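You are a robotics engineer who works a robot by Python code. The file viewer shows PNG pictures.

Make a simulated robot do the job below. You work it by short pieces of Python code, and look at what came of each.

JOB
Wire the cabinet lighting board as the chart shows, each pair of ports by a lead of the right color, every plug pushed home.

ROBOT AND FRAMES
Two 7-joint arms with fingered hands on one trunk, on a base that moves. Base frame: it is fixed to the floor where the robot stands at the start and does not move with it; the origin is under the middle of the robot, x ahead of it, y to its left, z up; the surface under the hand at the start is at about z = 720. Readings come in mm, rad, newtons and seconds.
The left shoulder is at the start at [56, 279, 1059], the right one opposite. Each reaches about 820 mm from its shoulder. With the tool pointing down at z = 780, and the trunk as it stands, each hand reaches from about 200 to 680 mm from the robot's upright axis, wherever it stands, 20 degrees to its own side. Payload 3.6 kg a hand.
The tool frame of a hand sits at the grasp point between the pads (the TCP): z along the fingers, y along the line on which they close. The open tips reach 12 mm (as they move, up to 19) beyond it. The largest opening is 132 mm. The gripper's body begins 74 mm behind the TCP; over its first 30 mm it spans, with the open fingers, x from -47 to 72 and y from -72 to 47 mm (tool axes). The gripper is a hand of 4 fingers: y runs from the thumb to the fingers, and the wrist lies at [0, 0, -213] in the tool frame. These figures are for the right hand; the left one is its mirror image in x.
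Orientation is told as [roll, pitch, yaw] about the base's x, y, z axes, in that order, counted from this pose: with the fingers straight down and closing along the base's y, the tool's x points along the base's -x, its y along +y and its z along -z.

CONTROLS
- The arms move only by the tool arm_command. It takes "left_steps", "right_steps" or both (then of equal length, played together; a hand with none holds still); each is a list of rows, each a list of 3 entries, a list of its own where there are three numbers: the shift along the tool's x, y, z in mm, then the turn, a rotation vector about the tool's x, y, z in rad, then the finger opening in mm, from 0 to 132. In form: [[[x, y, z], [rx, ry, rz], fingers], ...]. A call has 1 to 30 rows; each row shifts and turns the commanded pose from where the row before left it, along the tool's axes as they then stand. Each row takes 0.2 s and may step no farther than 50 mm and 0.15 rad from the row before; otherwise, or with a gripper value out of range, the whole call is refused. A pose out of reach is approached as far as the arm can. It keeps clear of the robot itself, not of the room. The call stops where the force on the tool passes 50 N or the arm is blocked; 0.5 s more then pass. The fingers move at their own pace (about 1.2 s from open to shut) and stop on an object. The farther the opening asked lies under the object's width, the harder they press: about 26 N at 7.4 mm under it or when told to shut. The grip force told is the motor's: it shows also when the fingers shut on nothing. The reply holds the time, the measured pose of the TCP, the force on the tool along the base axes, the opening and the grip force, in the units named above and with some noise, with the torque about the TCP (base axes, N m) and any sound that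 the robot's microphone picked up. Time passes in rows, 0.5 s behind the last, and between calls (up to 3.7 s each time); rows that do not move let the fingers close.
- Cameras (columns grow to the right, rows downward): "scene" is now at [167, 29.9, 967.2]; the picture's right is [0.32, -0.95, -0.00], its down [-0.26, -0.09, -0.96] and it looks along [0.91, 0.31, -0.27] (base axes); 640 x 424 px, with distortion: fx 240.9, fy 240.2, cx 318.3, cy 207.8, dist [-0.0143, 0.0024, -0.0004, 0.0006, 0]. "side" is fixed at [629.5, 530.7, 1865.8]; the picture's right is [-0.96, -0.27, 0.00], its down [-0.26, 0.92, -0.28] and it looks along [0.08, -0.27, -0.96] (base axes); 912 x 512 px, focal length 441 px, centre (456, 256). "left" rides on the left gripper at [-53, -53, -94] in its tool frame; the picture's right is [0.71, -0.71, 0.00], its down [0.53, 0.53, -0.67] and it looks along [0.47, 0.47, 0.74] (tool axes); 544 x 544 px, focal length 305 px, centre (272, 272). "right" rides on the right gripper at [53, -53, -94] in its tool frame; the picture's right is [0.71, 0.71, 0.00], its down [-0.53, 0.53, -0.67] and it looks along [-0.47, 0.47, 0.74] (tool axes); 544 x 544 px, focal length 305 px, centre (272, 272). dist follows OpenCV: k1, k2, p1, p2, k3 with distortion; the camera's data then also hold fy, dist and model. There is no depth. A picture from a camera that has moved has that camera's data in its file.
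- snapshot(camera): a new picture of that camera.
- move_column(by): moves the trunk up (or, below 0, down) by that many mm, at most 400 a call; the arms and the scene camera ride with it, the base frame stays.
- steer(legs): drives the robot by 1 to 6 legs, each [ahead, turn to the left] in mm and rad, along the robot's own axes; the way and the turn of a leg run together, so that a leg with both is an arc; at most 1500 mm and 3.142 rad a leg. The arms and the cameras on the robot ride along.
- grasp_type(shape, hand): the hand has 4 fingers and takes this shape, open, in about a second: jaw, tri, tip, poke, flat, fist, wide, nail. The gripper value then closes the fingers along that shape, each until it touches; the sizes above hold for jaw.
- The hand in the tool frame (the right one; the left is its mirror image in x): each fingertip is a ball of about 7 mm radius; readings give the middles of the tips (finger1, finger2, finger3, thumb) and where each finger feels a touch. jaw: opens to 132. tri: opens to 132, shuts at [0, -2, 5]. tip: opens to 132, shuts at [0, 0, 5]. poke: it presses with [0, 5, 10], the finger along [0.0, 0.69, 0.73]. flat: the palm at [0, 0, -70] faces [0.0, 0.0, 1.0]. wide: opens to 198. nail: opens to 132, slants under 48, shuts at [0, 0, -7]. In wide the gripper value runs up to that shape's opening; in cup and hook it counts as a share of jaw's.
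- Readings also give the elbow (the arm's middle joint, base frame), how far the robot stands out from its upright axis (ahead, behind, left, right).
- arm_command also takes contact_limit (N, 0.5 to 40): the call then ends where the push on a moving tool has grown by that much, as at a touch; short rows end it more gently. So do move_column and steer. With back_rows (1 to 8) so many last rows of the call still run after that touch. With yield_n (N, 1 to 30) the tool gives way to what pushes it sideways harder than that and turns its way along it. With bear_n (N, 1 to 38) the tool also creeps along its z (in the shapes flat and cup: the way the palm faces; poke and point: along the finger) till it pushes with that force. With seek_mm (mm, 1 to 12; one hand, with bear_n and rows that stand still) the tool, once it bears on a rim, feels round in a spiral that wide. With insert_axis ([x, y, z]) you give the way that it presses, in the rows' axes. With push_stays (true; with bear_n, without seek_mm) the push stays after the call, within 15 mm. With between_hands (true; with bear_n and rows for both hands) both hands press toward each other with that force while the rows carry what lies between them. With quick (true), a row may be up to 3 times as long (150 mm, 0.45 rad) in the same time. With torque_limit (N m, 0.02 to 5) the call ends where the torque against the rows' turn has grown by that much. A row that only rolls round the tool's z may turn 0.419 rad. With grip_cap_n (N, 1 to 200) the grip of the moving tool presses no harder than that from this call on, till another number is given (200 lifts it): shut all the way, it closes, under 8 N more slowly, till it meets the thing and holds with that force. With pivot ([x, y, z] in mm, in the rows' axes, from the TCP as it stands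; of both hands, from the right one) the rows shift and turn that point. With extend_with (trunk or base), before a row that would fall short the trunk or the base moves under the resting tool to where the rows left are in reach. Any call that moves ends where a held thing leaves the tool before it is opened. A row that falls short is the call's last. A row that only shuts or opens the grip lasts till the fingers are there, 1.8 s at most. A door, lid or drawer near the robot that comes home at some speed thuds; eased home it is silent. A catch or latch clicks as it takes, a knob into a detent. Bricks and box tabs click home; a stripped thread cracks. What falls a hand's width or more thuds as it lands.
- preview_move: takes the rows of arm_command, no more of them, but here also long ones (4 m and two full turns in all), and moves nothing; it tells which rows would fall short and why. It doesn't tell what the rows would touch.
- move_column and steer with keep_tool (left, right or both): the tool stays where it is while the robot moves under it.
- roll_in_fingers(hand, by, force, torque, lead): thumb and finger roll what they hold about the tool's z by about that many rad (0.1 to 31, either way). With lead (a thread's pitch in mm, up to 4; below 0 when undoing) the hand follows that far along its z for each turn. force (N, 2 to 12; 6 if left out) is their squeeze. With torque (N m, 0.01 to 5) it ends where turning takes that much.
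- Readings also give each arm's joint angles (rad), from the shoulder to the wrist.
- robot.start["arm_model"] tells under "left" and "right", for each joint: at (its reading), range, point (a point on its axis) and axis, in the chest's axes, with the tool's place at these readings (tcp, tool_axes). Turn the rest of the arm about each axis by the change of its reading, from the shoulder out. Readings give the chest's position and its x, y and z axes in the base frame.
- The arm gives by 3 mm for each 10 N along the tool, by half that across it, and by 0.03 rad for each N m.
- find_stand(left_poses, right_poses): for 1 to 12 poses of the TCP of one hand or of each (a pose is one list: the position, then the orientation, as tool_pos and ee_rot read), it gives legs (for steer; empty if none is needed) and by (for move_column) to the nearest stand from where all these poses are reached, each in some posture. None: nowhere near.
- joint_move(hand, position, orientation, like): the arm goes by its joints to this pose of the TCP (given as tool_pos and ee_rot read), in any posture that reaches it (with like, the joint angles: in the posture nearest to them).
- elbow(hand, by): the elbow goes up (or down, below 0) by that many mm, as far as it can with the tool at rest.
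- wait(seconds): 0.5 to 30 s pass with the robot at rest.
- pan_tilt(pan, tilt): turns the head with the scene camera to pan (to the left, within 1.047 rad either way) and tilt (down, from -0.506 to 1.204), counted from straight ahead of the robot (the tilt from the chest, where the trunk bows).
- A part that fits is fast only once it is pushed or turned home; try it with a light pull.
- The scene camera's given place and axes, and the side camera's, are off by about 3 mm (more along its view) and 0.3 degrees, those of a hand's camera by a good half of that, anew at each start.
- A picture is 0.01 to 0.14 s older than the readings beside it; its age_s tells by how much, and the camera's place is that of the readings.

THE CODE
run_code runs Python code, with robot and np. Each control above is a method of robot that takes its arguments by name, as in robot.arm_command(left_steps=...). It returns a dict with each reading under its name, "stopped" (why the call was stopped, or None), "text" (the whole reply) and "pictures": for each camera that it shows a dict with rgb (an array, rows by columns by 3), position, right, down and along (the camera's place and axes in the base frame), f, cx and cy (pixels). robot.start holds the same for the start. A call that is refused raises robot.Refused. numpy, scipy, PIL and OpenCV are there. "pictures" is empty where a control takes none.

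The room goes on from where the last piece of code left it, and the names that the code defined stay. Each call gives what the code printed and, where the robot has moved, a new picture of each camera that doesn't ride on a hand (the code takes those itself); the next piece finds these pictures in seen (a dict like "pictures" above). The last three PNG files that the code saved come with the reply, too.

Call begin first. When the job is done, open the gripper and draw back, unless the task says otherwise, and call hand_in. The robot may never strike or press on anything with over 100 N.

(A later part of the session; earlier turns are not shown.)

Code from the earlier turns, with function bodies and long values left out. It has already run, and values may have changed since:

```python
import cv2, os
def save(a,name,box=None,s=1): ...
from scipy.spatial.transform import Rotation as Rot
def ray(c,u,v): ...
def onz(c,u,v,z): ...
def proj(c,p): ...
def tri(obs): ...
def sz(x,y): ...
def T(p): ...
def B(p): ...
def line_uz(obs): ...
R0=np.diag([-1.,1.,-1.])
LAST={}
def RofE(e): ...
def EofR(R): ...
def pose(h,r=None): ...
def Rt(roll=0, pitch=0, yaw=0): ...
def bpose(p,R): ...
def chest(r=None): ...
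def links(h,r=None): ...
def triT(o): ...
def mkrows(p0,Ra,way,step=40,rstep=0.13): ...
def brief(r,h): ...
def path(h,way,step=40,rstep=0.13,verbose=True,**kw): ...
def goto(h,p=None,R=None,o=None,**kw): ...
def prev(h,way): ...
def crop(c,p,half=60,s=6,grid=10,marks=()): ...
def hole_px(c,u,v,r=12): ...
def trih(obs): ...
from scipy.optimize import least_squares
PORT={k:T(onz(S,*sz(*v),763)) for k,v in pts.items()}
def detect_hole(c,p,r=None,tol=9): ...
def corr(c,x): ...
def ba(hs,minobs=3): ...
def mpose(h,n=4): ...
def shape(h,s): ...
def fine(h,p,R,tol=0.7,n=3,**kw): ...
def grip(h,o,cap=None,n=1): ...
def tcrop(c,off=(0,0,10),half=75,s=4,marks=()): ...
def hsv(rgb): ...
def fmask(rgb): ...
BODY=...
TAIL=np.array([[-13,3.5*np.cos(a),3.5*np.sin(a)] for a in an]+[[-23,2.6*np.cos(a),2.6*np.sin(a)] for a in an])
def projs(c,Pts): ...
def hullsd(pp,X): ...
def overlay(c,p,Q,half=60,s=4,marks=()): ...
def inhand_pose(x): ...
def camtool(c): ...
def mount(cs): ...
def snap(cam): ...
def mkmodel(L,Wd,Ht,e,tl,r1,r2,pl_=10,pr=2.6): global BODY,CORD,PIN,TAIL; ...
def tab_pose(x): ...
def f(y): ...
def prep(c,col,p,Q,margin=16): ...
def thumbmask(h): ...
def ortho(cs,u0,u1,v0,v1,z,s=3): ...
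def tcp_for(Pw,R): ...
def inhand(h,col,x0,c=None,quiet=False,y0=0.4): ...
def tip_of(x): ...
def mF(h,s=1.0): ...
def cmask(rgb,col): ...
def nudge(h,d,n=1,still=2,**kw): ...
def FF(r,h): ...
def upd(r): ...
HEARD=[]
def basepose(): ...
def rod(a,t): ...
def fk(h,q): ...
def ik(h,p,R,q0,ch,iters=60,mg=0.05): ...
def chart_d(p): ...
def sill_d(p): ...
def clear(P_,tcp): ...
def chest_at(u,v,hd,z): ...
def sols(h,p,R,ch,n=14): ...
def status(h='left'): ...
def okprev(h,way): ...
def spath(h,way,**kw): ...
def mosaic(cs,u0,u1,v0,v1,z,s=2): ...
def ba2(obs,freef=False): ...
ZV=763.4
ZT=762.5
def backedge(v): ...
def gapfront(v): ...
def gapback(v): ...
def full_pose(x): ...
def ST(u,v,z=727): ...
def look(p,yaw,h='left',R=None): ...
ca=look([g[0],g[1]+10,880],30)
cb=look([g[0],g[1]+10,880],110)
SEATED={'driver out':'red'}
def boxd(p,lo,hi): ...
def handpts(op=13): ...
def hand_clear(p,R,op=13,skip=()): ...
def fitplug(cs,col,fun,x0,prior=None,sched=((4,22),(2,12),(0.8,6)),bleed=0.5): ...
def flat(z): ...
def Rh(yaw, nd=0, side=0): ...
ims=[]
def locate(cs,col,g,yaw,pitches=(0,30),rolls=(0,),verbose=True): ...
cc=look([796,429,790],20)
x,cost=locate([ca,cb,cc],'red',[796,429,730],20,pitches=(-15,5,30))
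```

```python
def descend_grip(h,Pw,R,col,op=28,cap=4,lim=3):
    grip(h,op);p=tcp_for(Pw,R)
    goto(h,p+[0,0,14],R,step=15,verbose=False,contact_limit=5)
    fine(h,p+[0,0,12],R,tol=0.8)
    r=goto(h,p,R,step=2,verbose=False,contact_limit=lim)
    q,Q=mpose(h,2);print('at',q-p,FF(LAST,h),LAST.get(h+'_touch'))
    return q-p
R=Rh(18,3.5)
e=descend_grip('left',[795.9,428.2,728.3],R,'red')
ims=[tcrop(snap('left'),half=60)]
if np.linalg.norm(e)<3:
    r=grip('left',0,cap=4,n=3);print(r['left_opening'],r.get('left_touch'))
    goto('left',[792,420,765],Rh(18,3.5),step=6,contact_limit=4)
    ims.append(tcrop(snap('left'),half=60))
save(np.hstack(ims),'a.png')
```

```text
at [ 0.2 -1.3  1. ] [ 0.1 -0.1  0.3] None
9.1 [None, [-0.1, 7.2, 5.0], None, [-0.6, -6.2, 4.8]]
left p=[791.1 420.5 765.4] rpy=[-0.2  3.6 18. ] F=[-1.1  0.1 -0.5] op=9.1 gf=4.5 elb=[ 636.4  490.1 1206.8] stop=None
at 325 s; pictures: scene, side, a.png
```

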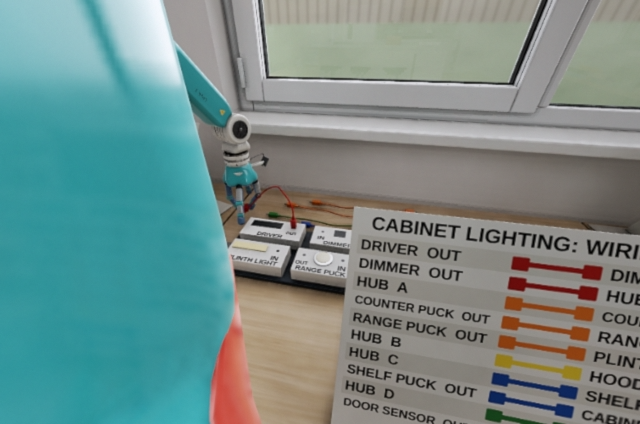

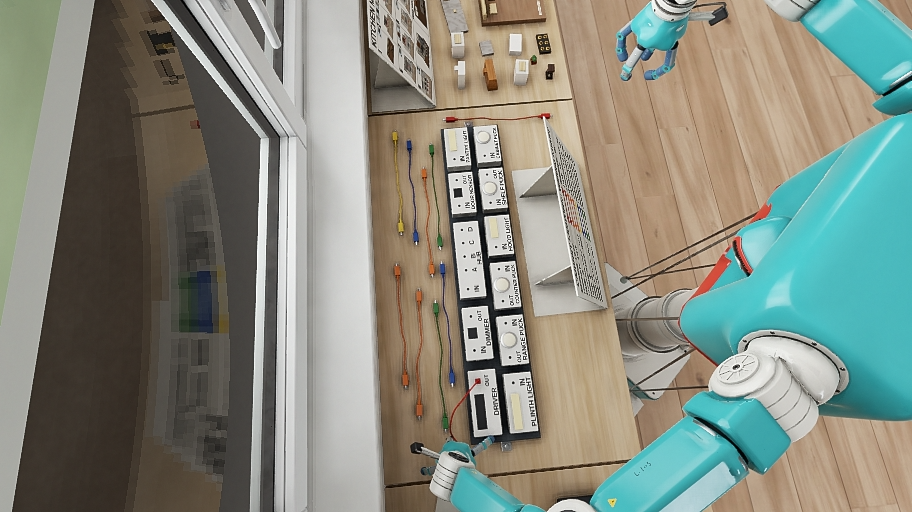

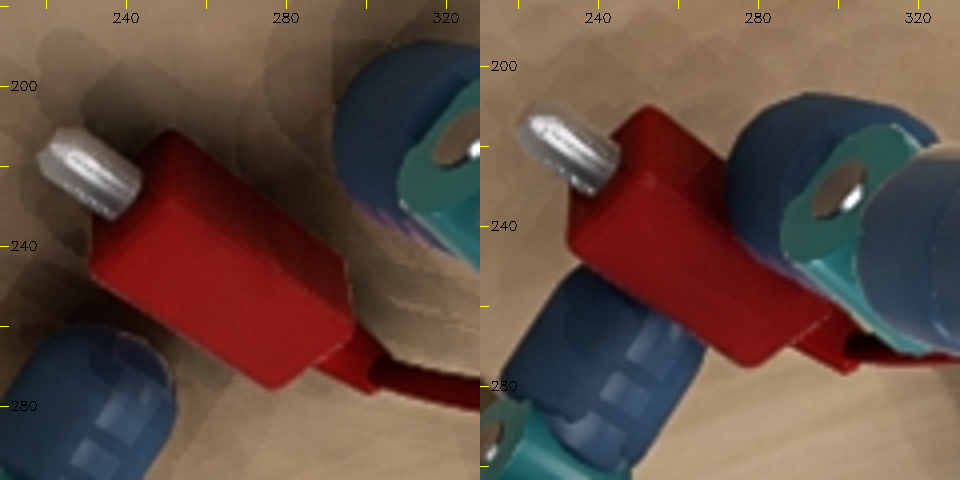

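```python
def ih_pose(x):  # pin along -x at pitch 0, along +z at 90
    return np.array(x[:3]),(Rot.from_euler('y',x[3],degrees=True)*Rot.from_euler('z',180+x[4],degrees=True)*Rot.from_euler('x',x[5],degrees=True)).as_matrix()
def inhand(h,col,x0,c=None,quiet=False,y0=0.4,alts=()):
    c=c or snap(h);ct=camtool(c);ct['occ']=thumbmask(h);best=None
    for pt in (x0[3],)+tuple(alts):
        xx=[x0[0],y0,x0[2],pt,0,0]
        x,cost=fitplug([ct],col,ih_pose,xx,prior=[10,0.4,10,60,3,2.5])
        if best is None or cost<best[1]: best=(x,cost)
    x,cost=best;p,Q=ih_pose(x);t=LAST.get(h+'_touch')
    rel=Q.T@(np.array([0,x[1],5.0])-p)
    if not quiet: print('in hand',np.round(x,1).tolist(),'cost %.3f'%cost,'pinch in plug',rel,'tip',p+23*Q[:,0],'touch',t and (t[1],t[3]))
    return x,overlay(ct,p,Q,half=55)
def tip_of(x):
    p,Q=ih_pose(x);return p+23.1*Q[:,0]
def pivot(h,E,yaw,nmin=9.5,back=0.0):
    # E: point on the edge, yaw: outward normal
    n=np.array([np.cos(np.radians(yaw)),np.sin(np.radians(yaw)),0]);E=np.array([E[0],E[1],ZT])
    def W(d,z,al):
        R=Rh(yaw,al);return (tcp_for(E+n*d+[0,0,z],R),R)
    p,R=W(19+back,14,0);goto(h,p,R,step=10,verbose=False,contact_limit=5);fine(h,p,R,tol=0.6)
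    way=[W(19+back,4,1),W(19+back,-2,3),W(18+back,-7,6),W(15,-10,7),W(12,-10,6.5),W(nmin,-9.7,5.5)]
    r=path(h,way,step=1.6,rstep=0.04,contact_limit=8,verbose=False)
    q,Q=mpose(h,2);print('pivot end',q-way[-1][0],FF(LAST,h))
    if r['stopped']: print('PIVOT STOP')
    p,R=W(14,-6,5);p2,R2=W(16,38,0)
    path(h,[(p,R),(p2,R2)],step=8,verbose=False,contact_limit=5)
IH,im=inhand('left','red',[0,0,6,0]);ims=[im]
spath('left',[([785,400,800],Rh(10)),([767,335,795],Rh(0))],step=15,contact_limit=4)
print(hand_clear(tcp_for([757,335,753],Rh(0,5.5)),Rh(0,5.5)))
pivot('left',[backedge(335),335],0)
c=snap('left');IH,im=inhand('left','red',[0,0,5,60],c,alts=(40,));ims+=[im,cv2.resize(c['rgb'],(440,440))]
save(np.hstack(ims),'a.png')
```

```text
in hand [-0.7, 0.6, 7.3, -7.5, 0.1, 0.1] cost 0.065 pinch in plug [-0.4 -0.  -2.3] tip [-23.5   0.6   4.2] touch ([0.4, 6.9, 5.2], [-0.7, -6.3, 5.0])
left p=[766.1 334.6 793.3] rpy=[ 0.5  0.1 -0.2] F=[-0.4 -0.  -0.2] op=9.1 gf=4.1 elb=[ 647.   477.9 1230.6] stop=None
{'outer': {'board': 3.1, 'table': 23.3}, 'pinch': {'board': 2.0}}
pivot end [-1.3  0.3 -1.5] [ 1.4  0.5 -0.4]
in hand [-2.0, 0.4, 8.4, 60.9, 0.5, 0.9] cost 0.078 pinch in plug [-4.   0.   0.1] tip [-13.2   0.2  28.5] touch ([0.1, 7.8, 3.9], [0.0, -5.8, 4.4])
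at 344 s; pictures: scene, side, a.png
```

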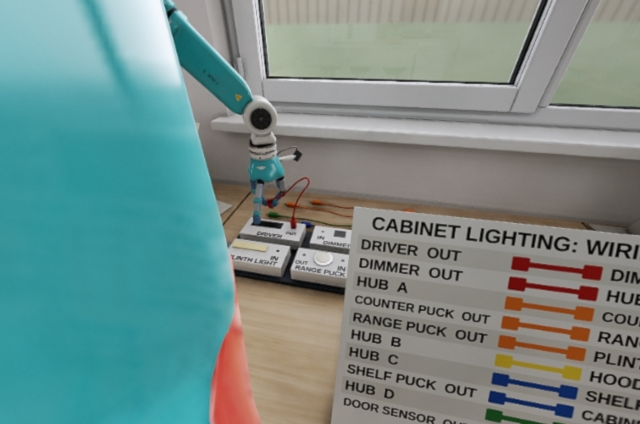

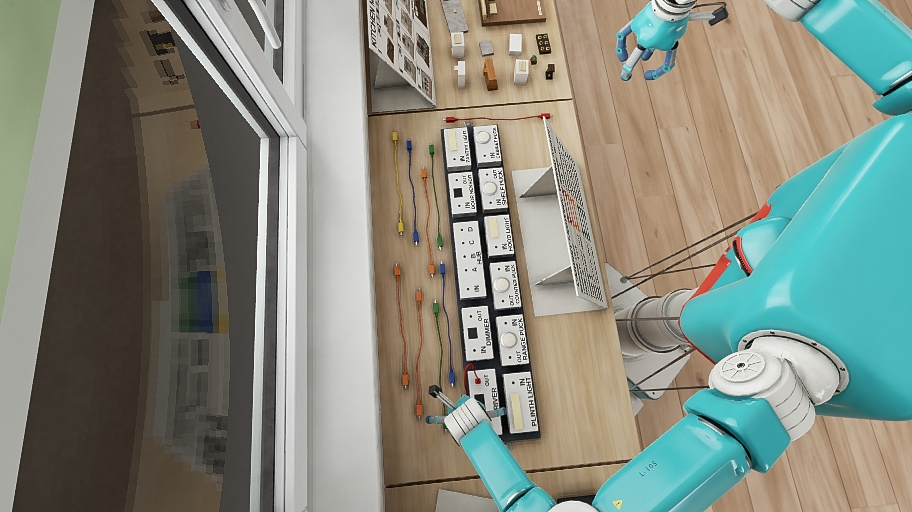

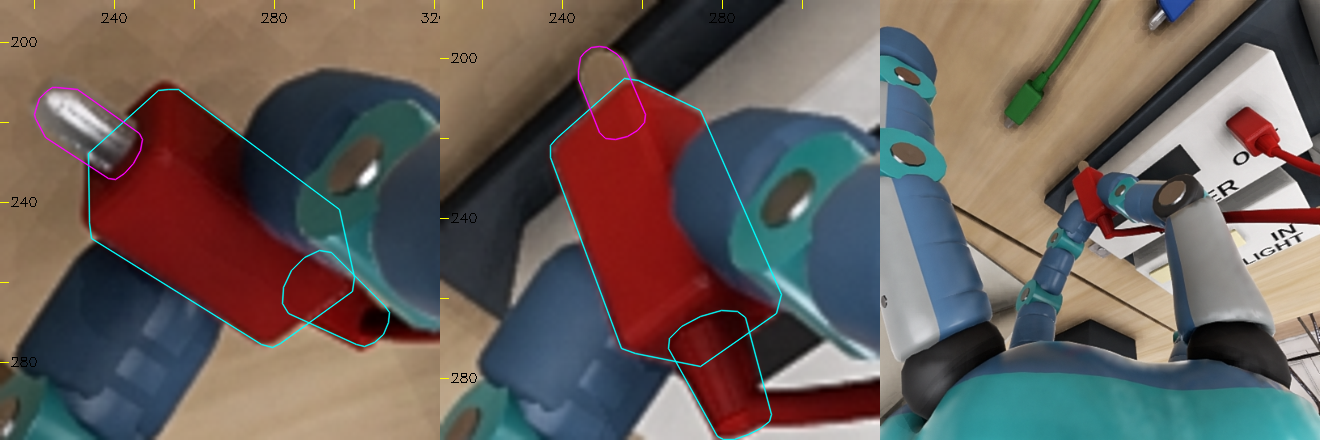

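```python
PP=np.array([0,0.4,5.0])
def sphere_of(x):
    p,Q=ih_pose(x);return p+20.5*Q[:,0]
def hole_fix(h,key,c):
    d=detect_hole(c,PORT[key]+[0,0,1],tol=8)
    return None if d is None else (onz(c,*d,ZV)-PORT[key])[:2]
key='dimmer in';yaw=-112;R=Rh(yaw);H=PORT[key].copy()
p=H+[0,0,25]-R@sphere_of(IH)
print(hand_clear(H+[0,0,8],R,26))
spath('left',[([795,275,815],Rh(-40)),([772,210,815],Rh(-90)),(p,R)],step=15,contact_limit=4)
fine('left',p,R)
c=snap('left');IH,im=inhand('left','red',IH,c);ims=[im];print(hole_fix('left',key,c))
sp=sphere_of(IH)
fine('left',H+[0,0,6]-R@sp,R,tol=0.5)
c=snap('left');ims.append(overlay(c,pose('left')[0]+R@ih_pose(IH)[0],R@ih_pose(IH)[1],half=55,marks=[H]))
r=goto('left',H+[0,0,-2]-R@sp,R,step=1,contact_limit=3)
q,Q=mpose('left',2);print('sphere',q+Q@sp-H,FF(LAST,'left'))
x,im=inhand('left','red',IH);ims.append(im)
save(np.hstack(ims),'a.png')
```

```text
{'outer': {'board': 1.0, 'plugs': 9.4}, 'pinch': {'board': -4.5}}
left p=[730.1 202.4 816.5] rpy=[   0.1    0.2 -112. ] F=[-0.8  0.4 -0.7] op=8.4 gf=3.9 elb=[ 670.5  424.6 1210.1] stop=None
in hand [-1.8, 0.7, 8.2, 64.1, -0.7, -0.5] cost 0.091 pinch in plug [-3.7 -0.1  0.3] tip [-11.9   1.   28.9] touch ([-0.3, 7.3, 4.5], [-1.1, -5.8, 4.3])
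[-0.2  0.4]
left p=[727.9 201.  788.6] rpy=[  -0.1    0.1 -112. ] F=[-0.1  0.7  1.3] op=8.9 gf=3.8 elb=[ 664.9  412.2 1188. ] stop=stopped in row 10 (left hand): the force on the tool changed by as much as was asked; the commanded pose now lies on the row's line, as far along as the tool got
sphere [ 0.1  0.3 -0.5] [0.6 1.2 1.4]
in hand [-1.5, 0.5, 7.6, 62.7, -0.5, -0.3] cost 0.094 pinch in plug [-3.  -0.   0.1] tip [-12.    0.7  28.1] touch ([0.4, 7.4, 5.3], [0.4, -6.3, 3.9])
at 364 s; pictures: scene, side, a.png
```

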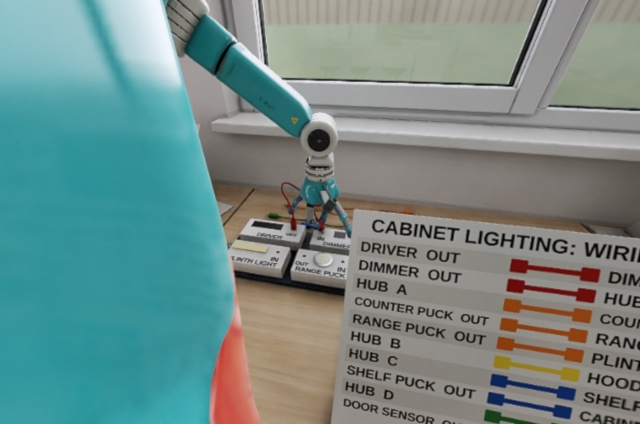

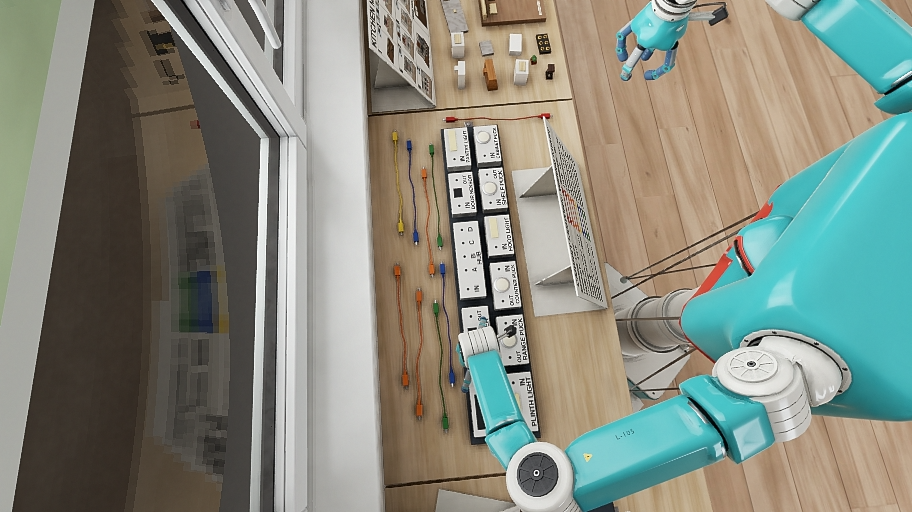

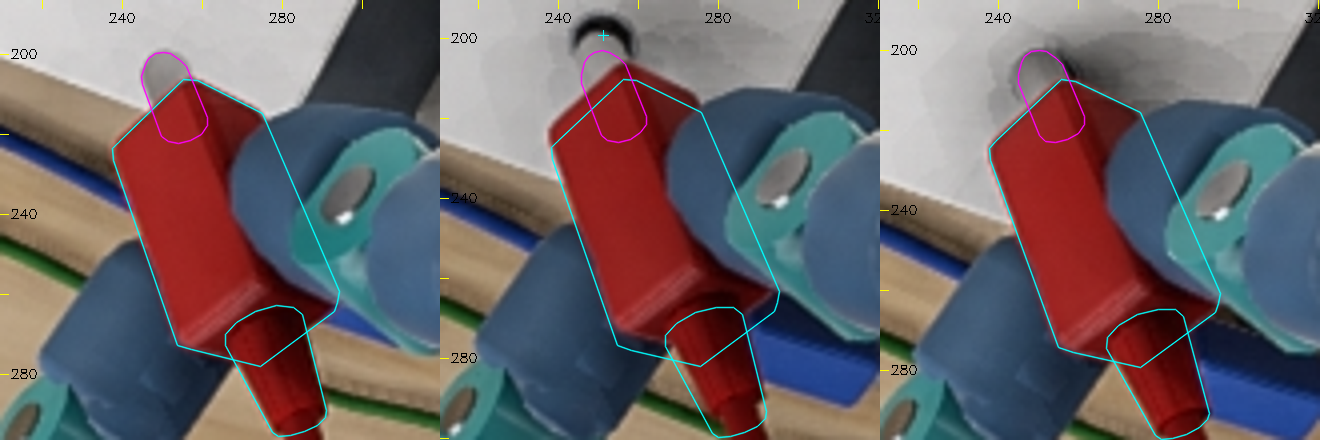

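```python
off=sp-PP;L=np.hypot(off[0],off[2]);a0=np.degrees(np.arctan2(off[2],-off[0]));print(L,a0,IH[3])
ims=[]
for dth,dz in ((9,-2.2),(18,-2.8),(90-IH[3],-3.5)):
    a=np.radians(a0+dth);s_=PP+np.array([-L*np.cos(a),off[1],L*np.sin(a)])
    r=goto('left',H+[0,0,dz]-R@s_,R,step=0.8,contact_limit=7,verbose=False)
    q,Q=mpose('left',2);x,im=inhand('left','red',[IH[0],0,IH[2],IH[3]+dth]);ims.append(im)
    print('sphere',q+Q@sphere_of(x)-H,FF(LAST,'left'))
save(np.hstack(ims),'a.png')
```

```text
24.208556740137507 63.526651738642435 64.1232306577446
in hand [-0.6, 0.5, 6.9, 68.8, -0.6, -0.2] cost 0.107 pinch in plug [-2.  -0.  -0.2] tip [-8.9  0.8 28.4] touch ([0.7, 7.0, 4.4], [0.4, -5.8, 4.7])
sphere [-0.3  0.4  0.7] [0.8 1.9 3.8]
in hand [1.2, 0.5, 5.4, 86.9, -0.8, -0.3] cost 0.148 pinch in plug [-0.3  0.  -1.2] tip [-0.   0.8 28.4] touch ([0.5, 7.0, 6.7], [0.2, -6.2, 4.4])
sphere [ 0.   0.7 -0.5] [0.9 0.6 2.1]
in hand [1.2, 0.5, 5.5, 86.7, -0.7, -0.5] cost 0.145 pinch in plug [-0.4  0.  -1.2] tip [-0.1  0.8 28.4] touch ([-0.1, 7.1, 7.1], [0.1, -4.7, 3.3])
sphere [-0.   0.7 -0.5] [0.1 0.6 2.2]
at 371 s; pictures: scene, side, a.png
```

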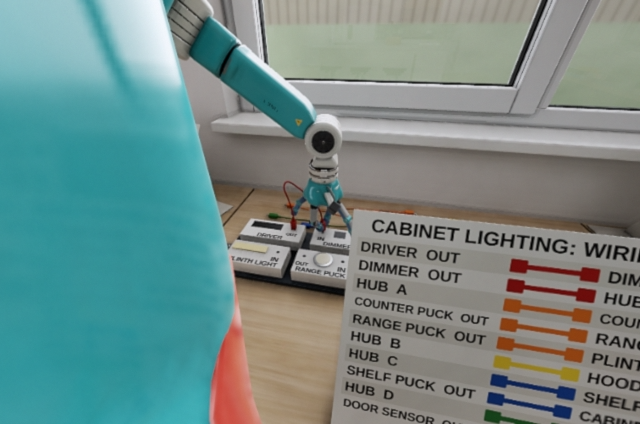

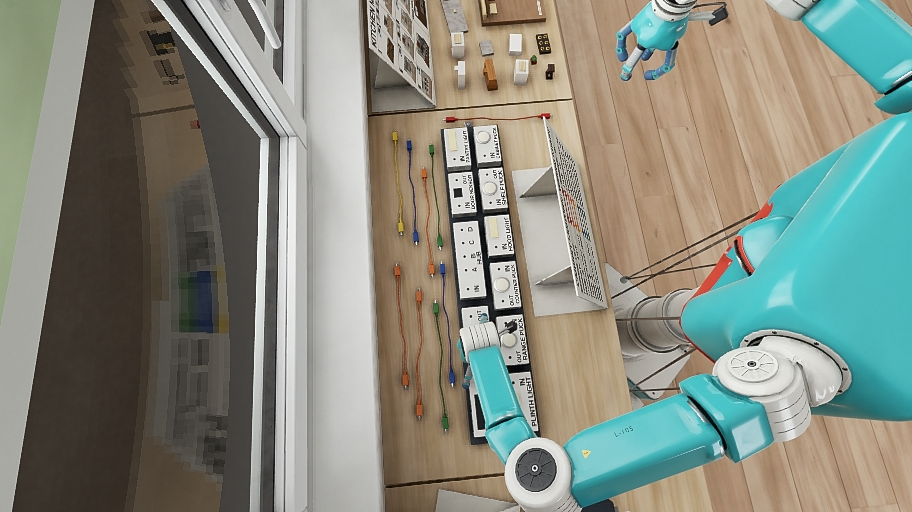

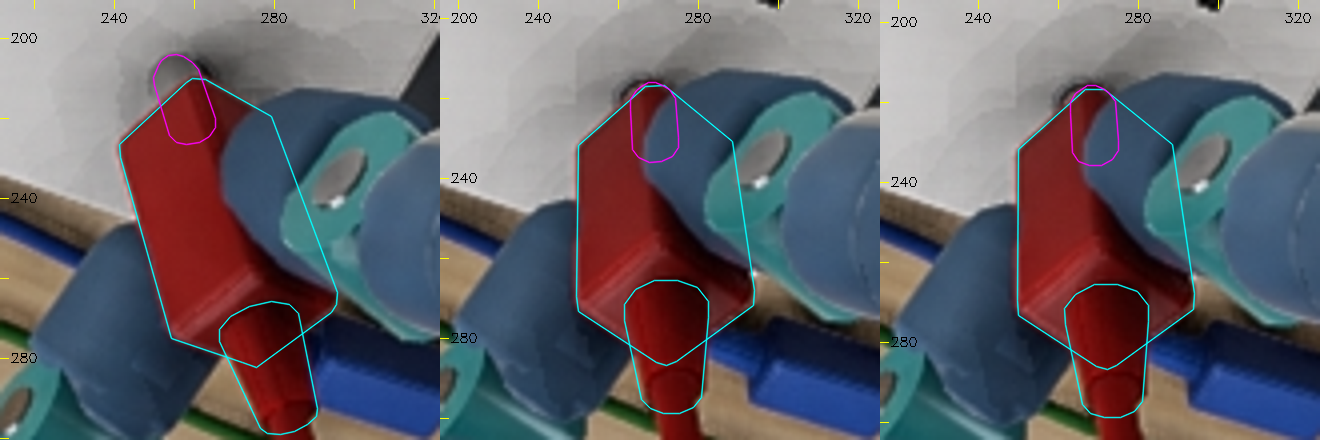

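```python
def seat(h,key,col,x,force=15):
    H=PORT[key];n0=len(HEARD)
    q,Q=mpose(h,1);pc,Qp=ih_pose(x)
    e=H-(q+Q@pc);e[2]=0
    if np.linalg.norm(e)>0.8: nudge(h,e,2,0)
    grip(h,0,cap=18,n=2)
    r=upd(robot.arm_command(**{h+'_steps':[[[0,0,0],[0,0,0],0]]*10},bear_n=force))
    q,Q=mpose(h,2);F=FF(LAST,h)
    x,im=inhand(h,col,[x[0],0,x[2],88])
    print('seat: tip',q+Q@tip_of(x)-H,'F',F,'stop',r['stopped'],'snap',HEARD[n0:])
    return x,im,any('snap' in str(s[1]) for s in HEARD[n0:])
def pulltest(h):
    z0=pose(h)[0][2]
    for i in range(12):
        F=FF(LAST,h)
        if F[2]<-1.8: break
        r=nudge(h,[0,0,min(3,max(1,(F[2]+2)*0.4))],1,3)
    print('pull',FF(LAST,h),'rose %.1f'%(pose(h)[0][2]-z0))
    return FF(LAST,h)[2]<-1.5
x,im,ok=seat('left','dimmer in','red',x)
print(ok and pulltest('left'))
save(im,'a.png')
```

```text
in hand [0.2, 0.7, 1.3, 98.6, 3.3, -1.0] cost 0.401 pinch in plug [ 3.6 -0.2 -0.8] tip [ 3.7 -0.6 24. ] touch ([0.3, 8.8, 7.0], [-0.6, -5.4, 5.9])
seat: tip [ 0.3  1.6 -2.7] F [-0.7  1.1 14. ] stop None snap []
False
at 376 s; pictures: scene, side, a.png
```

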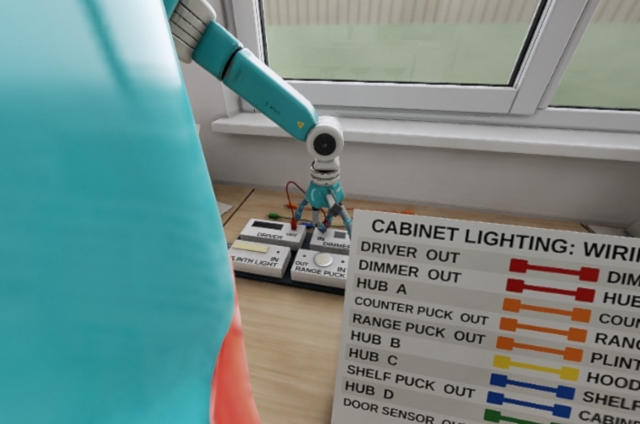

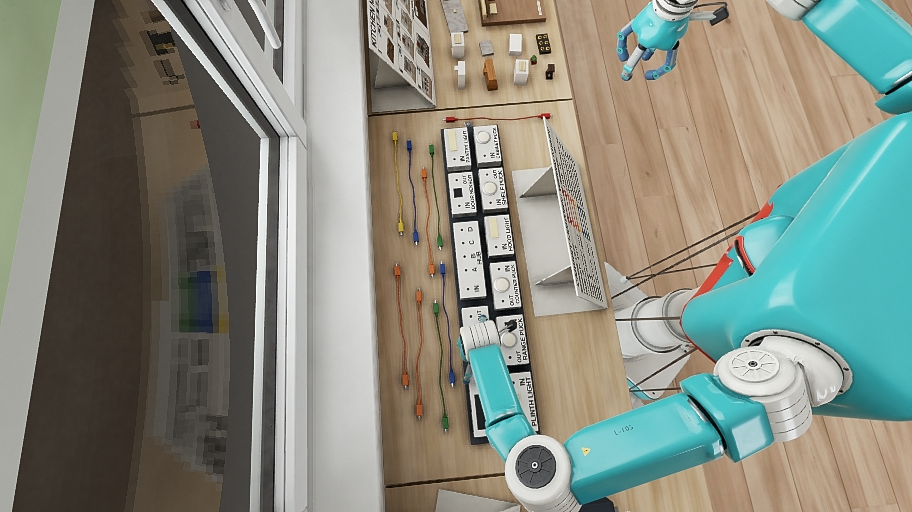

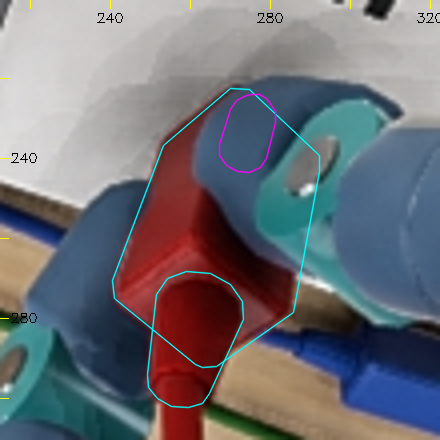

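```python
q,Q=mpose('left',2);print('hole in tool',Q.T@(H-q),np.degrees(EofR(Q)),LAST['left_fingertips'],LAST['left_grasp_force'])
c0=snap('left');h_,s_,v_=hsv(c0['rgb']);print(h_[250,248:262],s_[250,248:262].round(2).tolist(),v_[250,248:262])
r=nudge('left',[0,0,5],3,3);print(FF(r,'left'))
q,Q=mpose('left',2);print('hole in tool',Q.T@(H-q),LAST['left_fingertips'],LAST.get('left_touch'))
c=snap('left');x2,im=inhand('left','red',x,c,y0=1.0)
save(np.hstack([crop(camtool(c0),[0,0,10],55,5,20),crop(camtool(c),[0,0,10],55,5,20,marks=[Q.T@(H-q)]),cv2.resize(im,(550,550))]),'a.png')
```

```text
hole in tool [ 2.1 -0.2 21.4] [   0.2    0.  -112.1] [[-76.1, 0.0, 4.0], [0.1, 8.7, 4.4], [76.5, -0.6, 3.6], [0.4, -5.3, 3.0]] 18.2
[107. 124. 170. 178.   0.   0.   1.   1.   1.   1.   1.   1.   1.   1.] [0.45, 0.24, 0.4, 0.56, 0.64, 0.66, 0.66, 0.66, 0.66, 0.67, 0.66, 0.66, 0.65, 0.65] [ 68.  62.  78. 106. 118. 120. 123. 123. 124. 124. 124. 125. 128. 128.]
[1.8 0.4 4.6]
hole in tool [ 2.   0.2 21.9] [[-76.1, 0.0, 4.0], [0.1, 8.7, 4.4], [76.5, -0.6, 3.6], [0.4, -5.3, 3.0]] [None, [-0.3, 7.8, 7.9], None, [0.5, -4.5, 2.8]]
in hand [0.7, 1.3, 2.4, 97.3, 3.1, -0.8] cost 0.413 pinch in plug [ 2.4 -0.1 -1. ] tip [ 3.6  0.  25.2] touch ([-0.3, 7.8, 7.9], [0.5, -4.5, 2.8])
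at 379 s; pictures: scene, side, a.png
```

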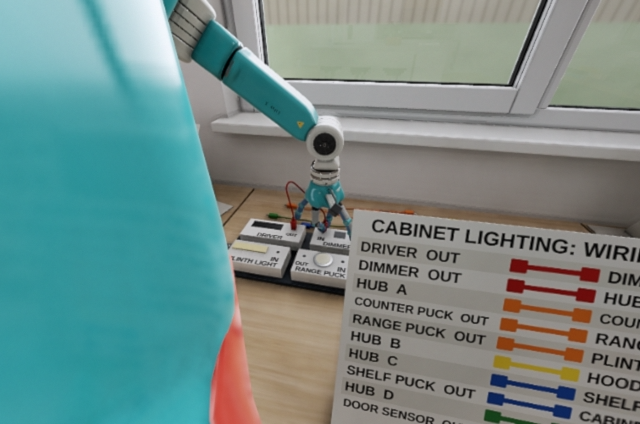

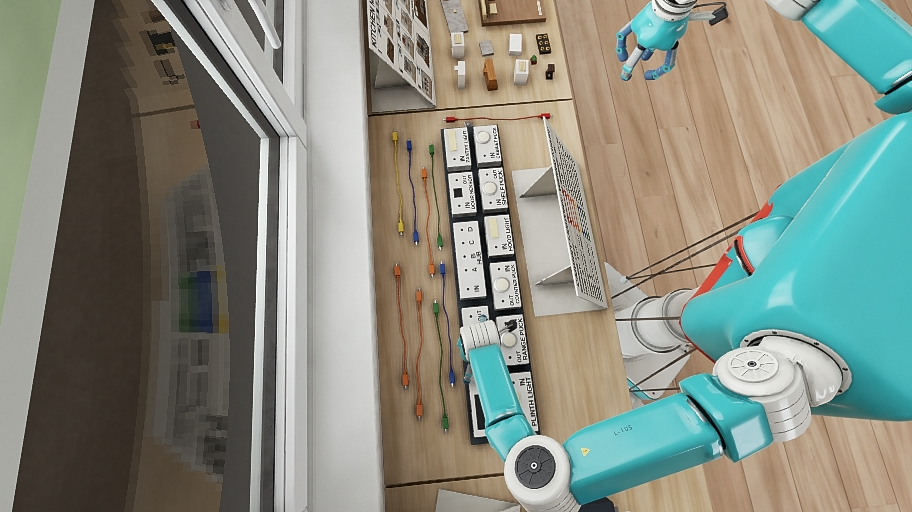

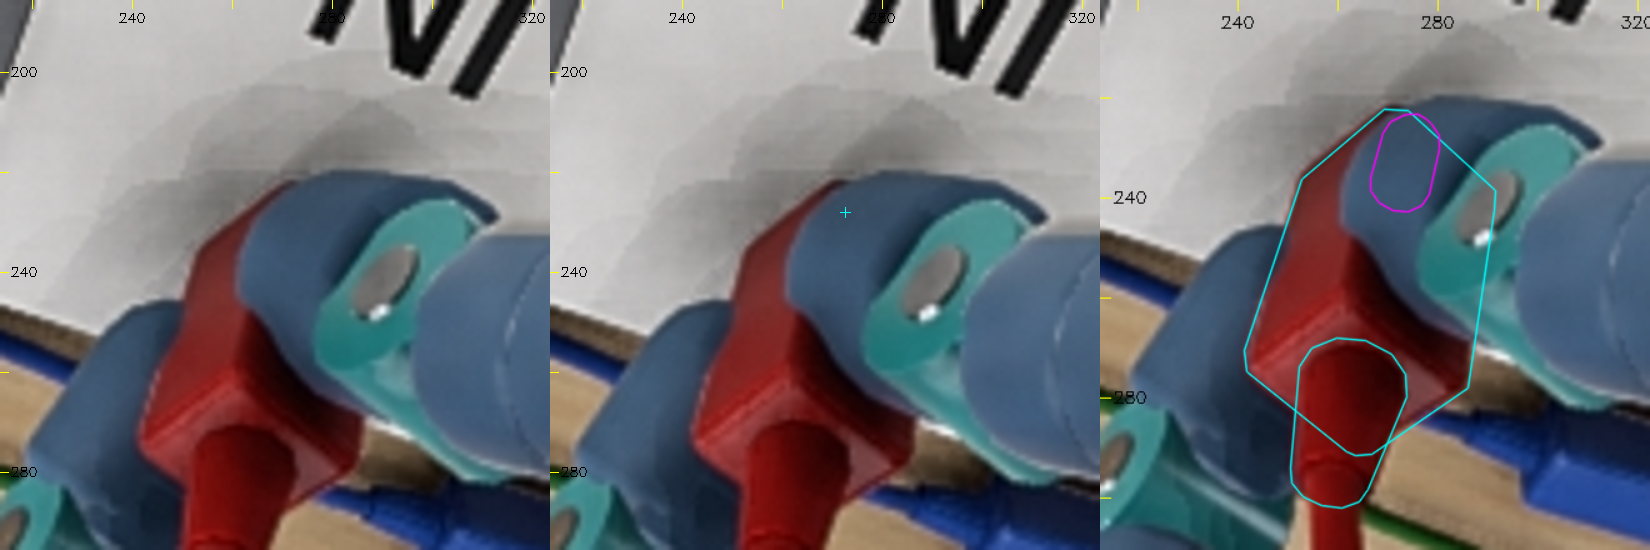

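```python
def occmask(h,rgb):
    m=thumbmask(h).copy();f=cv2.dilate(fmask(rgb).astype(np.uint8),np.ones((3,3)))>0
    reg=np.zeros((544,544),np.uint8);cv2.fillPoly(reg,[np.array([(257,240),(262,212),(330,200),(330,285),(290,278),(262,255)],np.int32)],1)
    return m|(f&(reg>0))
def inhand(h,col,x0,c=None,quiet=False,y0=0.5,alts=(),free=False):
    c=c or snap(h);ct=camtool(c);ct['occ']=occmask(h,c['rgb']);best=None
    for pt in (x0[3],)+tuple(alts):
        xx=[x0[0],y0,x0[2],pt,0,0]
        x,cost=fitplug([ct],col,ih_pose,xx,prior=[10,0.8,10,60,10,5] if free else [10,0.4,10,60,3,2.5],bleed=0.2)
        if best is None or cost<best[1]: best=(x,cost)
    x,cost=best;p,Q=ih_pose(x);t=LAST.get(h+'_touch')
    rel=Q.T@(np.array([0,x[1],5.0])-p)
    if not quiet: print('in hand',np.round(x,1).tolist(),'cost %.3f'%cost,'pinch in plug',rel,'tip',p+23*Q[:,0],'touch',t and (t[1],t[3]))
    return x,overlay(ct,p,Q,half=55)
grip('left',0,cap=10,n=3)
x2,im=inhand('left','red',x2,free=True,y0=1.2);ims=[im]
def lean(h,x):
    q,Q=pose(h);a=Q@ih_pose(x)[1][:,0];return a[:2]/-a[2]   # nose offset per mm of height
print(np.degrees(lean('left',x2)))
d=lean('left',x2)*20
r=nudge('left',[d[0],d[1],0.5],3,3);print(d,FF(r,'left'))
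x2,im=inhand('left','red',x2,free=True,y0=1.0);ims.append(im);print(np.degrees(lean('left',x2)),LAST['left_fingertips'])
q,Q=mpose('left',2);print('hole in tool',Q.T@(H-q))
save(np.hstack(ims),'a.png')
```

```text
in hand [1.5, 1.8, 4.1, 96.5, 4.2, -1.5] cost 0.072 pinch in plug [ 0.7 -0.  -1.6] tip [ 4.1  0.1 26.9] touch ([0.4, 7.7, 6.9], [0.3, -4.8, 3.2])
[-1.4  7.8]
[-0.5  2.7] [ 2.5 -1.4  4.1]
in hand [1.2, 1.6, 4.3, 93.6, 2.1, -1.6] cost 0.068 pinch in plug [ 0.6  0.  -1.3] tip [ 2.7  0.7 27.3] touch ([0.0, 7.5, 7.7], [0.0, -4.6, 2.5])
[-0.4  4. ] [[-75.4, 0.4, 3.6], [0.1, 8.0, 6.0], [76.5, -0.6, 3.6], [0.3, -6.6, 3.2]]
hole in tool [ 0.4  0.5 22.7]
at 384 s; pictures: scene, side, a.png
```

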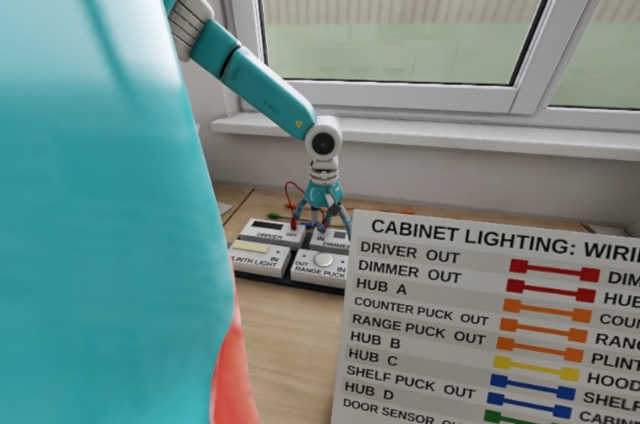

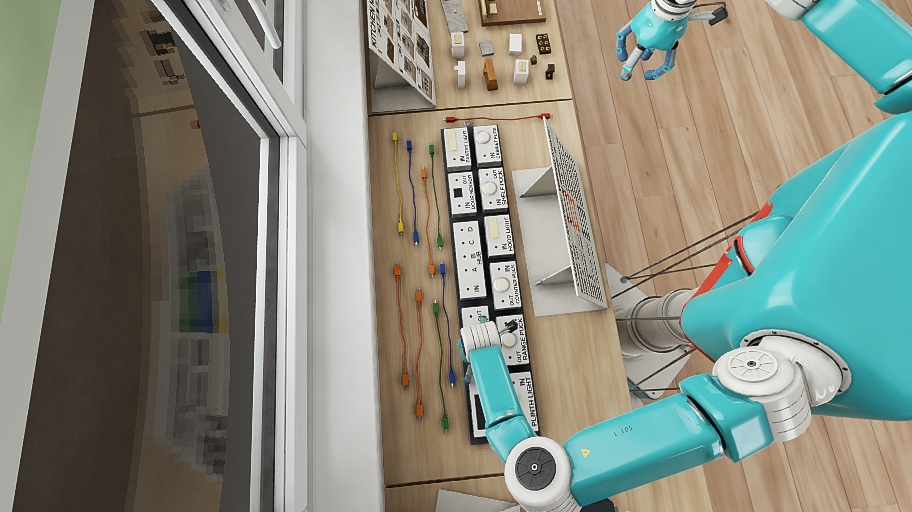

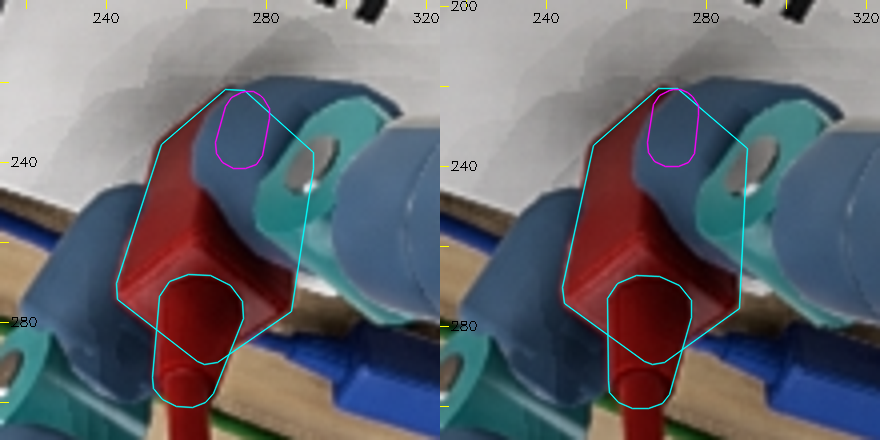

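```python
r=nudge('left',[1.0,1.0,0],2,3);print(FF(r,'left'))
x2,im=inhand('left','red',x2,free=True,y0=1.0);ims=[im];print(np.degrees(lean('left',x2)))
def wiggle(rad,n=8,loops=1):
    pts_=[np.zeros(2)]+[rad*np.array([np.cos(a),np.sin(a)]) for a in np.linspace(0,2*np.pi*loops,n*loops+1)]+[np.zeros(2)]
    return [[[float(b[0]-a[0]),float(b[1]-a[1]),0],[0,0,0],0] for a,b in zip(pts_[:-1],pts_[1:])]
grip('left',0,cap=14,n=1)
r=upd(robot.arm_command(left_steps=[[[0,0,0],[0,0,0],0]]*6+wiggle(1.2)+[[[0,0,0],[0,0,0],0]]*4,bear_n=14))
q,Q=mpose('left',2);print('hole in tool',Q.T@(H-q),FF(LAST,'left'),LAST['left_fingertips'],r['stopped'])
x2,im=inhand('left','red',x2,free=True,y0=1.0);ims.append(im);print(np.degrees(lean('left',x2)))
save(np.hstack(ims),'a.png')
```

```text
[ 1.  -1.2  3.6]
in hand [0.8, 1.3, 4.1, 89.0, 2.5, -2.1] cost 0.048 pinch in plug [ 0.9 -0.  -0.8] tip [ 0.4  0.3 27.1] touch ([0.1, 8.1, 6.9], [0.1, -5.1, 2.5])
[-2.5 -0.1]
  HEARD snap
hole in tool [-0.6  0.6 16.6] [-0.4 -0.8 14.5] [[-75.4, 0.4, 3.6], [0.1, 9.5, 3.9], [76.5, -0.6, 3.6], [0.3, -5.6, 2.2]] None
in hand [0.9, 1.6, 2.7, 91.2, 3.5, -0.8] cost 0.047 pinch in plug [ 2.3 -0.1 -0.9] tip [ 1.4  0.2 25.6] touch ([0.3, 7.5, 8.3], [-0.9, -5.0, 2.9])
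[-2.5  2.3]
at 391 s; pictures: scene, side, a.png
```

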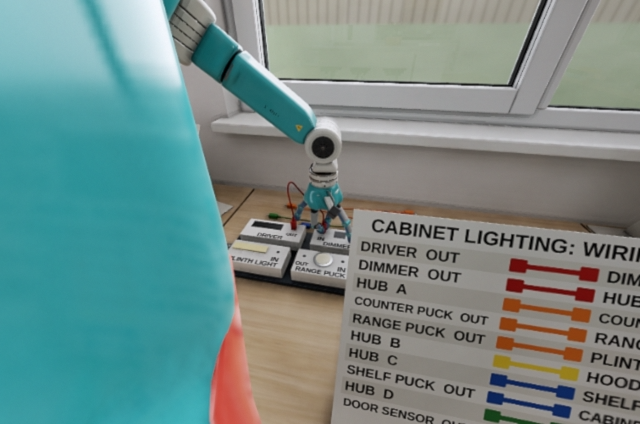

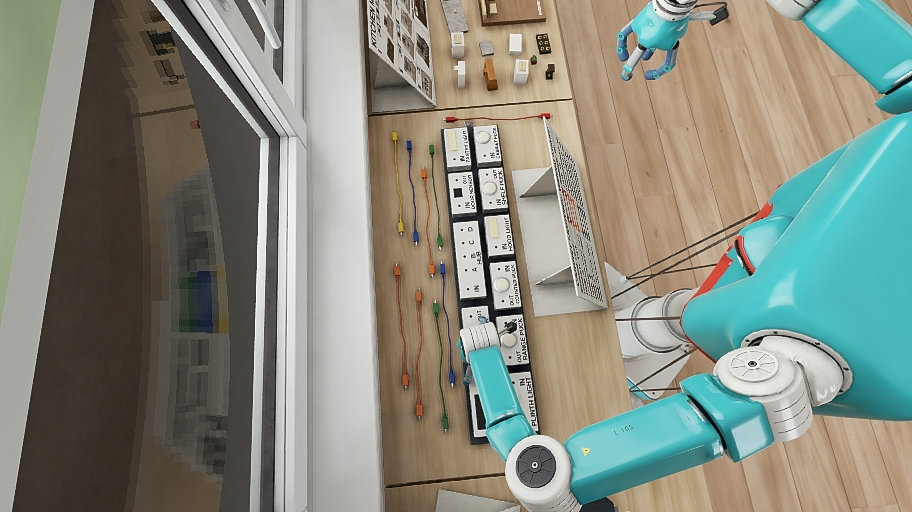

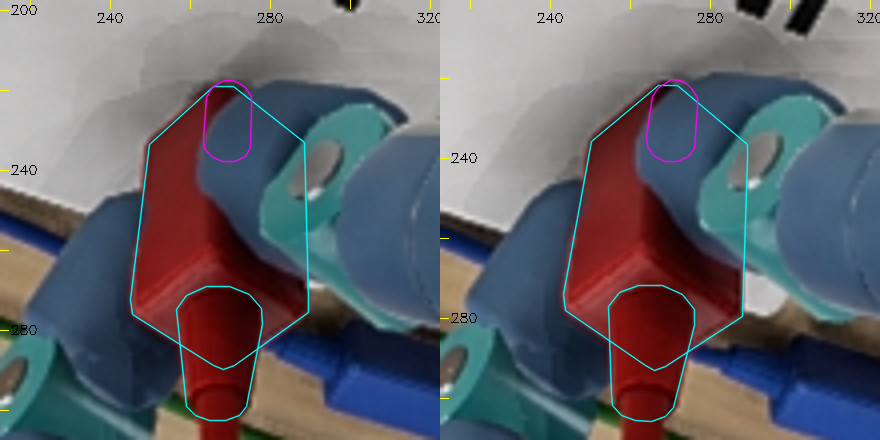

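```python
def release(h,up=135,op=26):
    grip(h,op,n=2);p,Q=pose(h)
    r=path(h,[(p+[0,0,35],Q)],step=6,contact_limit=4,verbose=False)
    if not r['stopped']: r=path(h,[(p+[0,0,up],Q)],step=15,contact_limit=3)
    return r
print(pulltest('left'));SEATED['dimmer in']='red'
r=release('left',up=150)
c=snap('left');sc=snap('scene')
save(np.hstack([c['rgb'],cv2.resize(crop(sc,[725,220,800],50,6),(544,544))]),'a.png')
```

```text
pull [ 2.1 -3.  -4. ] rose 1.0
True
left p=[722.9 191.8 931.1] rpy=[   0.3   -0.  -112.2] F=[ 0.1 -0.2  0.8] op=28.4 gf=0.1 elb=[ 661.4  448.  1272.8] stop=None
at 404 s; pictures: scene, side, a.png
```

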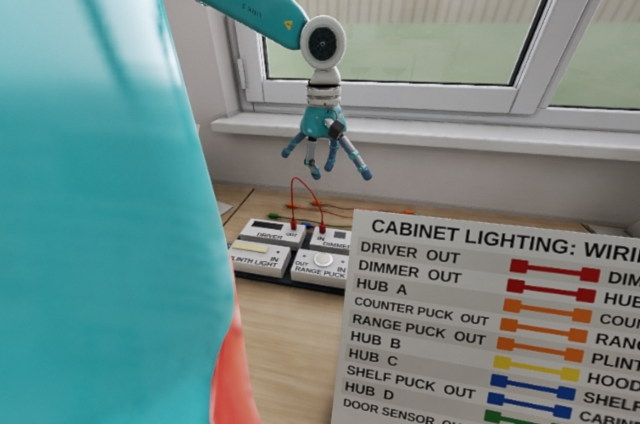

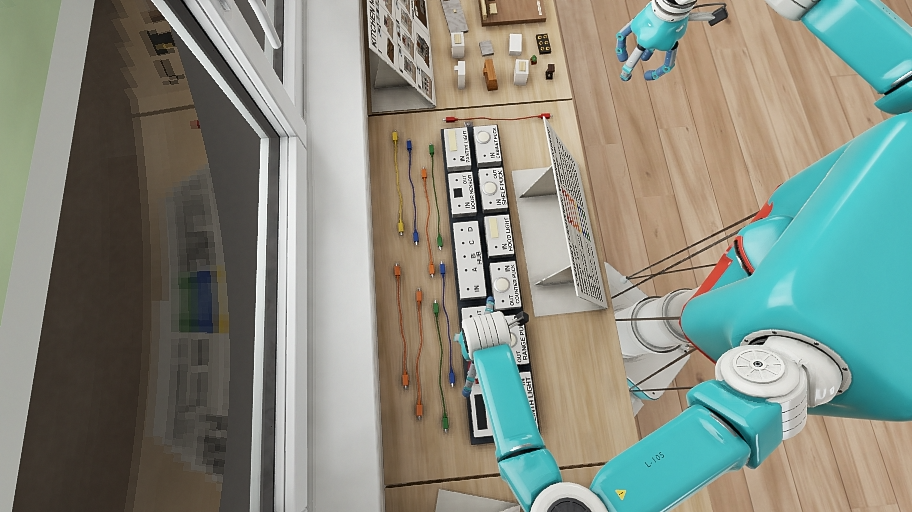

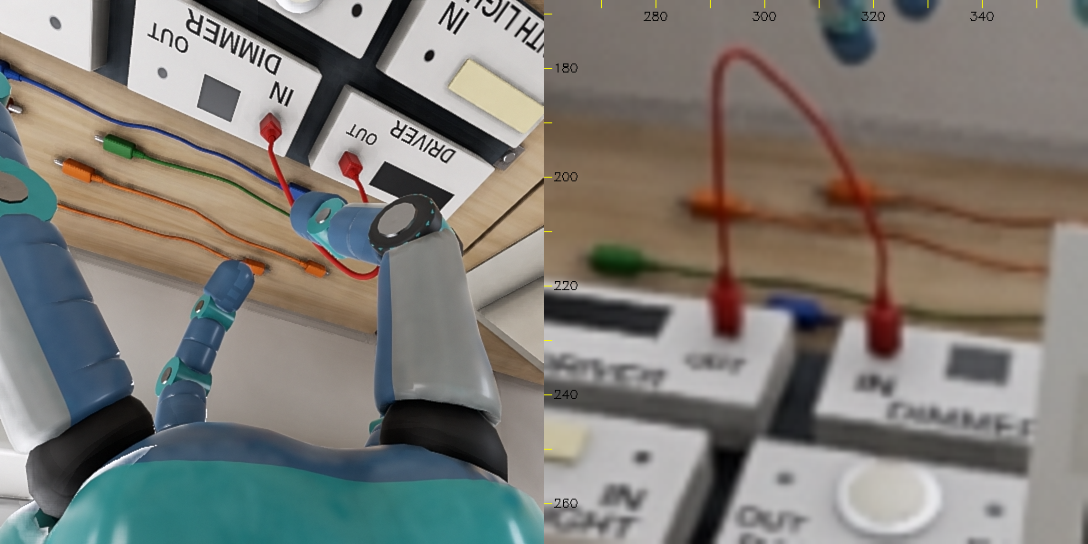

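```python
ZTR=945
def handpts(op=13):
    y=op/2+6;out={}
    seg=lambda a,b,n=8:np.linspace(a,b,n)
    out['outer']=(np.vstack([seg([s*35,0,-78],[s*x,0,z],12) for s in(1,-1) for x,z in(((95,-8),(88,-3)) if op>20 else ((92,-6),(83,-1),(76,3)))]),7.5)
    out['pinch']=(np.vstack([np.vstack([seg([0,s*35,-78],[0,s*(30+y*.45),-27]),seg([0,s*(30+y*.45),-27],[0,s*y,5])]) for s in(1,-1)]),7.5)
    out['cam']=(np.array([[-60,-60,-104.]]),24.)
    out['body']=(np.array([[0,0,-105.],[0,0,-150.]]),48.)
    out['wrist']=(np.array([[0,0,-213.]]),52.)
    return out
def yawnow(h='left'):
    Q=pose(h)[1];return np.degrees(np.arctan2(-Q[1,0],-Q[0,0]))
def uyaw(h='left'):
    # unwrapped yaw from the joints: near heading + 50deg + (q7+q5+2)*...
    return YAW[0]
YAW=[-112.]
def fly(wps,h='left',step=30,lim=None,verbose=False):
    # wps: (p, yaw[, nd, side]) with unwrapped yaw; turns are split so that they go the way asked
    way=[];p0=pose(h)[0];y0=YAW[0]+((yawnow(h)-YAW[0]+180)%360-180)
    for w in wps:
        p=np.array(w[0],float);y=w[1];nd=w[2] if len(w)>2 else 0;sd=w[3] if len(w)>3 else 0
        n=max(1,int(np.ceil(abs(y-y0)/80)))
        for i in range(1,n+1): way.append((p0+(p-p0)*i/n,Rh(y0+(y-y0)*i/n,nd*i/n,sd*i/n)))
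        p0,y0=p,y
    kw={} if lim is None else {'contact_limit':lim}
    if not okprev(h,way): raise RuntimeError('preview')
    ys=YAW[0]
    r=path(h,way,step=step,verbose=verbose,**kw)
    if r['stopped']:
        raise RuntimeError('stopped '+r['stopped'])
    YAW[0]=y0
    cl=clear(links(h)[2],pose(h)[0])
    if cl.min()<15: print('LOW CLEARANCE',cl)
    return r
def see(n=.5,h='left'):
    upd(robot.wait(seconds=n));return snap(h)
def findflat(c,col,g,z=726.5):
    x,cost=fitplug([c],col,flat(z),g,prior=[40,40,60],sched=((7,40),(4,22),(2,12),(0.8,6)))
    print('flat',x,'%.3f'%cost);return x,overlay(c,*flat(z)(x),half=55)
grip('left',28)
fly([([740,230,ZTR],-90),([800,380,ZTR],60),([850,330,880],90,0,-10)])
print(hand_clear(np.array([875,314,735.]),Rh(90,0,-10),28))
fly([([868,316,780],90,0,-10)],lim=4);print(status())
c=see();x,im=findflat(c,'orange',[874,317,92])
save(np.hstack([im,cv2.resize(c['rgb'],(440,440))]),'a.png')
```

```text
{'outer': {'table': 10.5}, 'pinch': {'table': -0.9}, 'cam': {'wall': 18.0}}
q=[0.58, 1.37, -1.35, 1.21, -1.57, 0.65, 0.87] clear=[286.3  33.6]
flat [873.4 313.8  85.6] 0.069
at 416 s; pictures: scene, side, a.png
```

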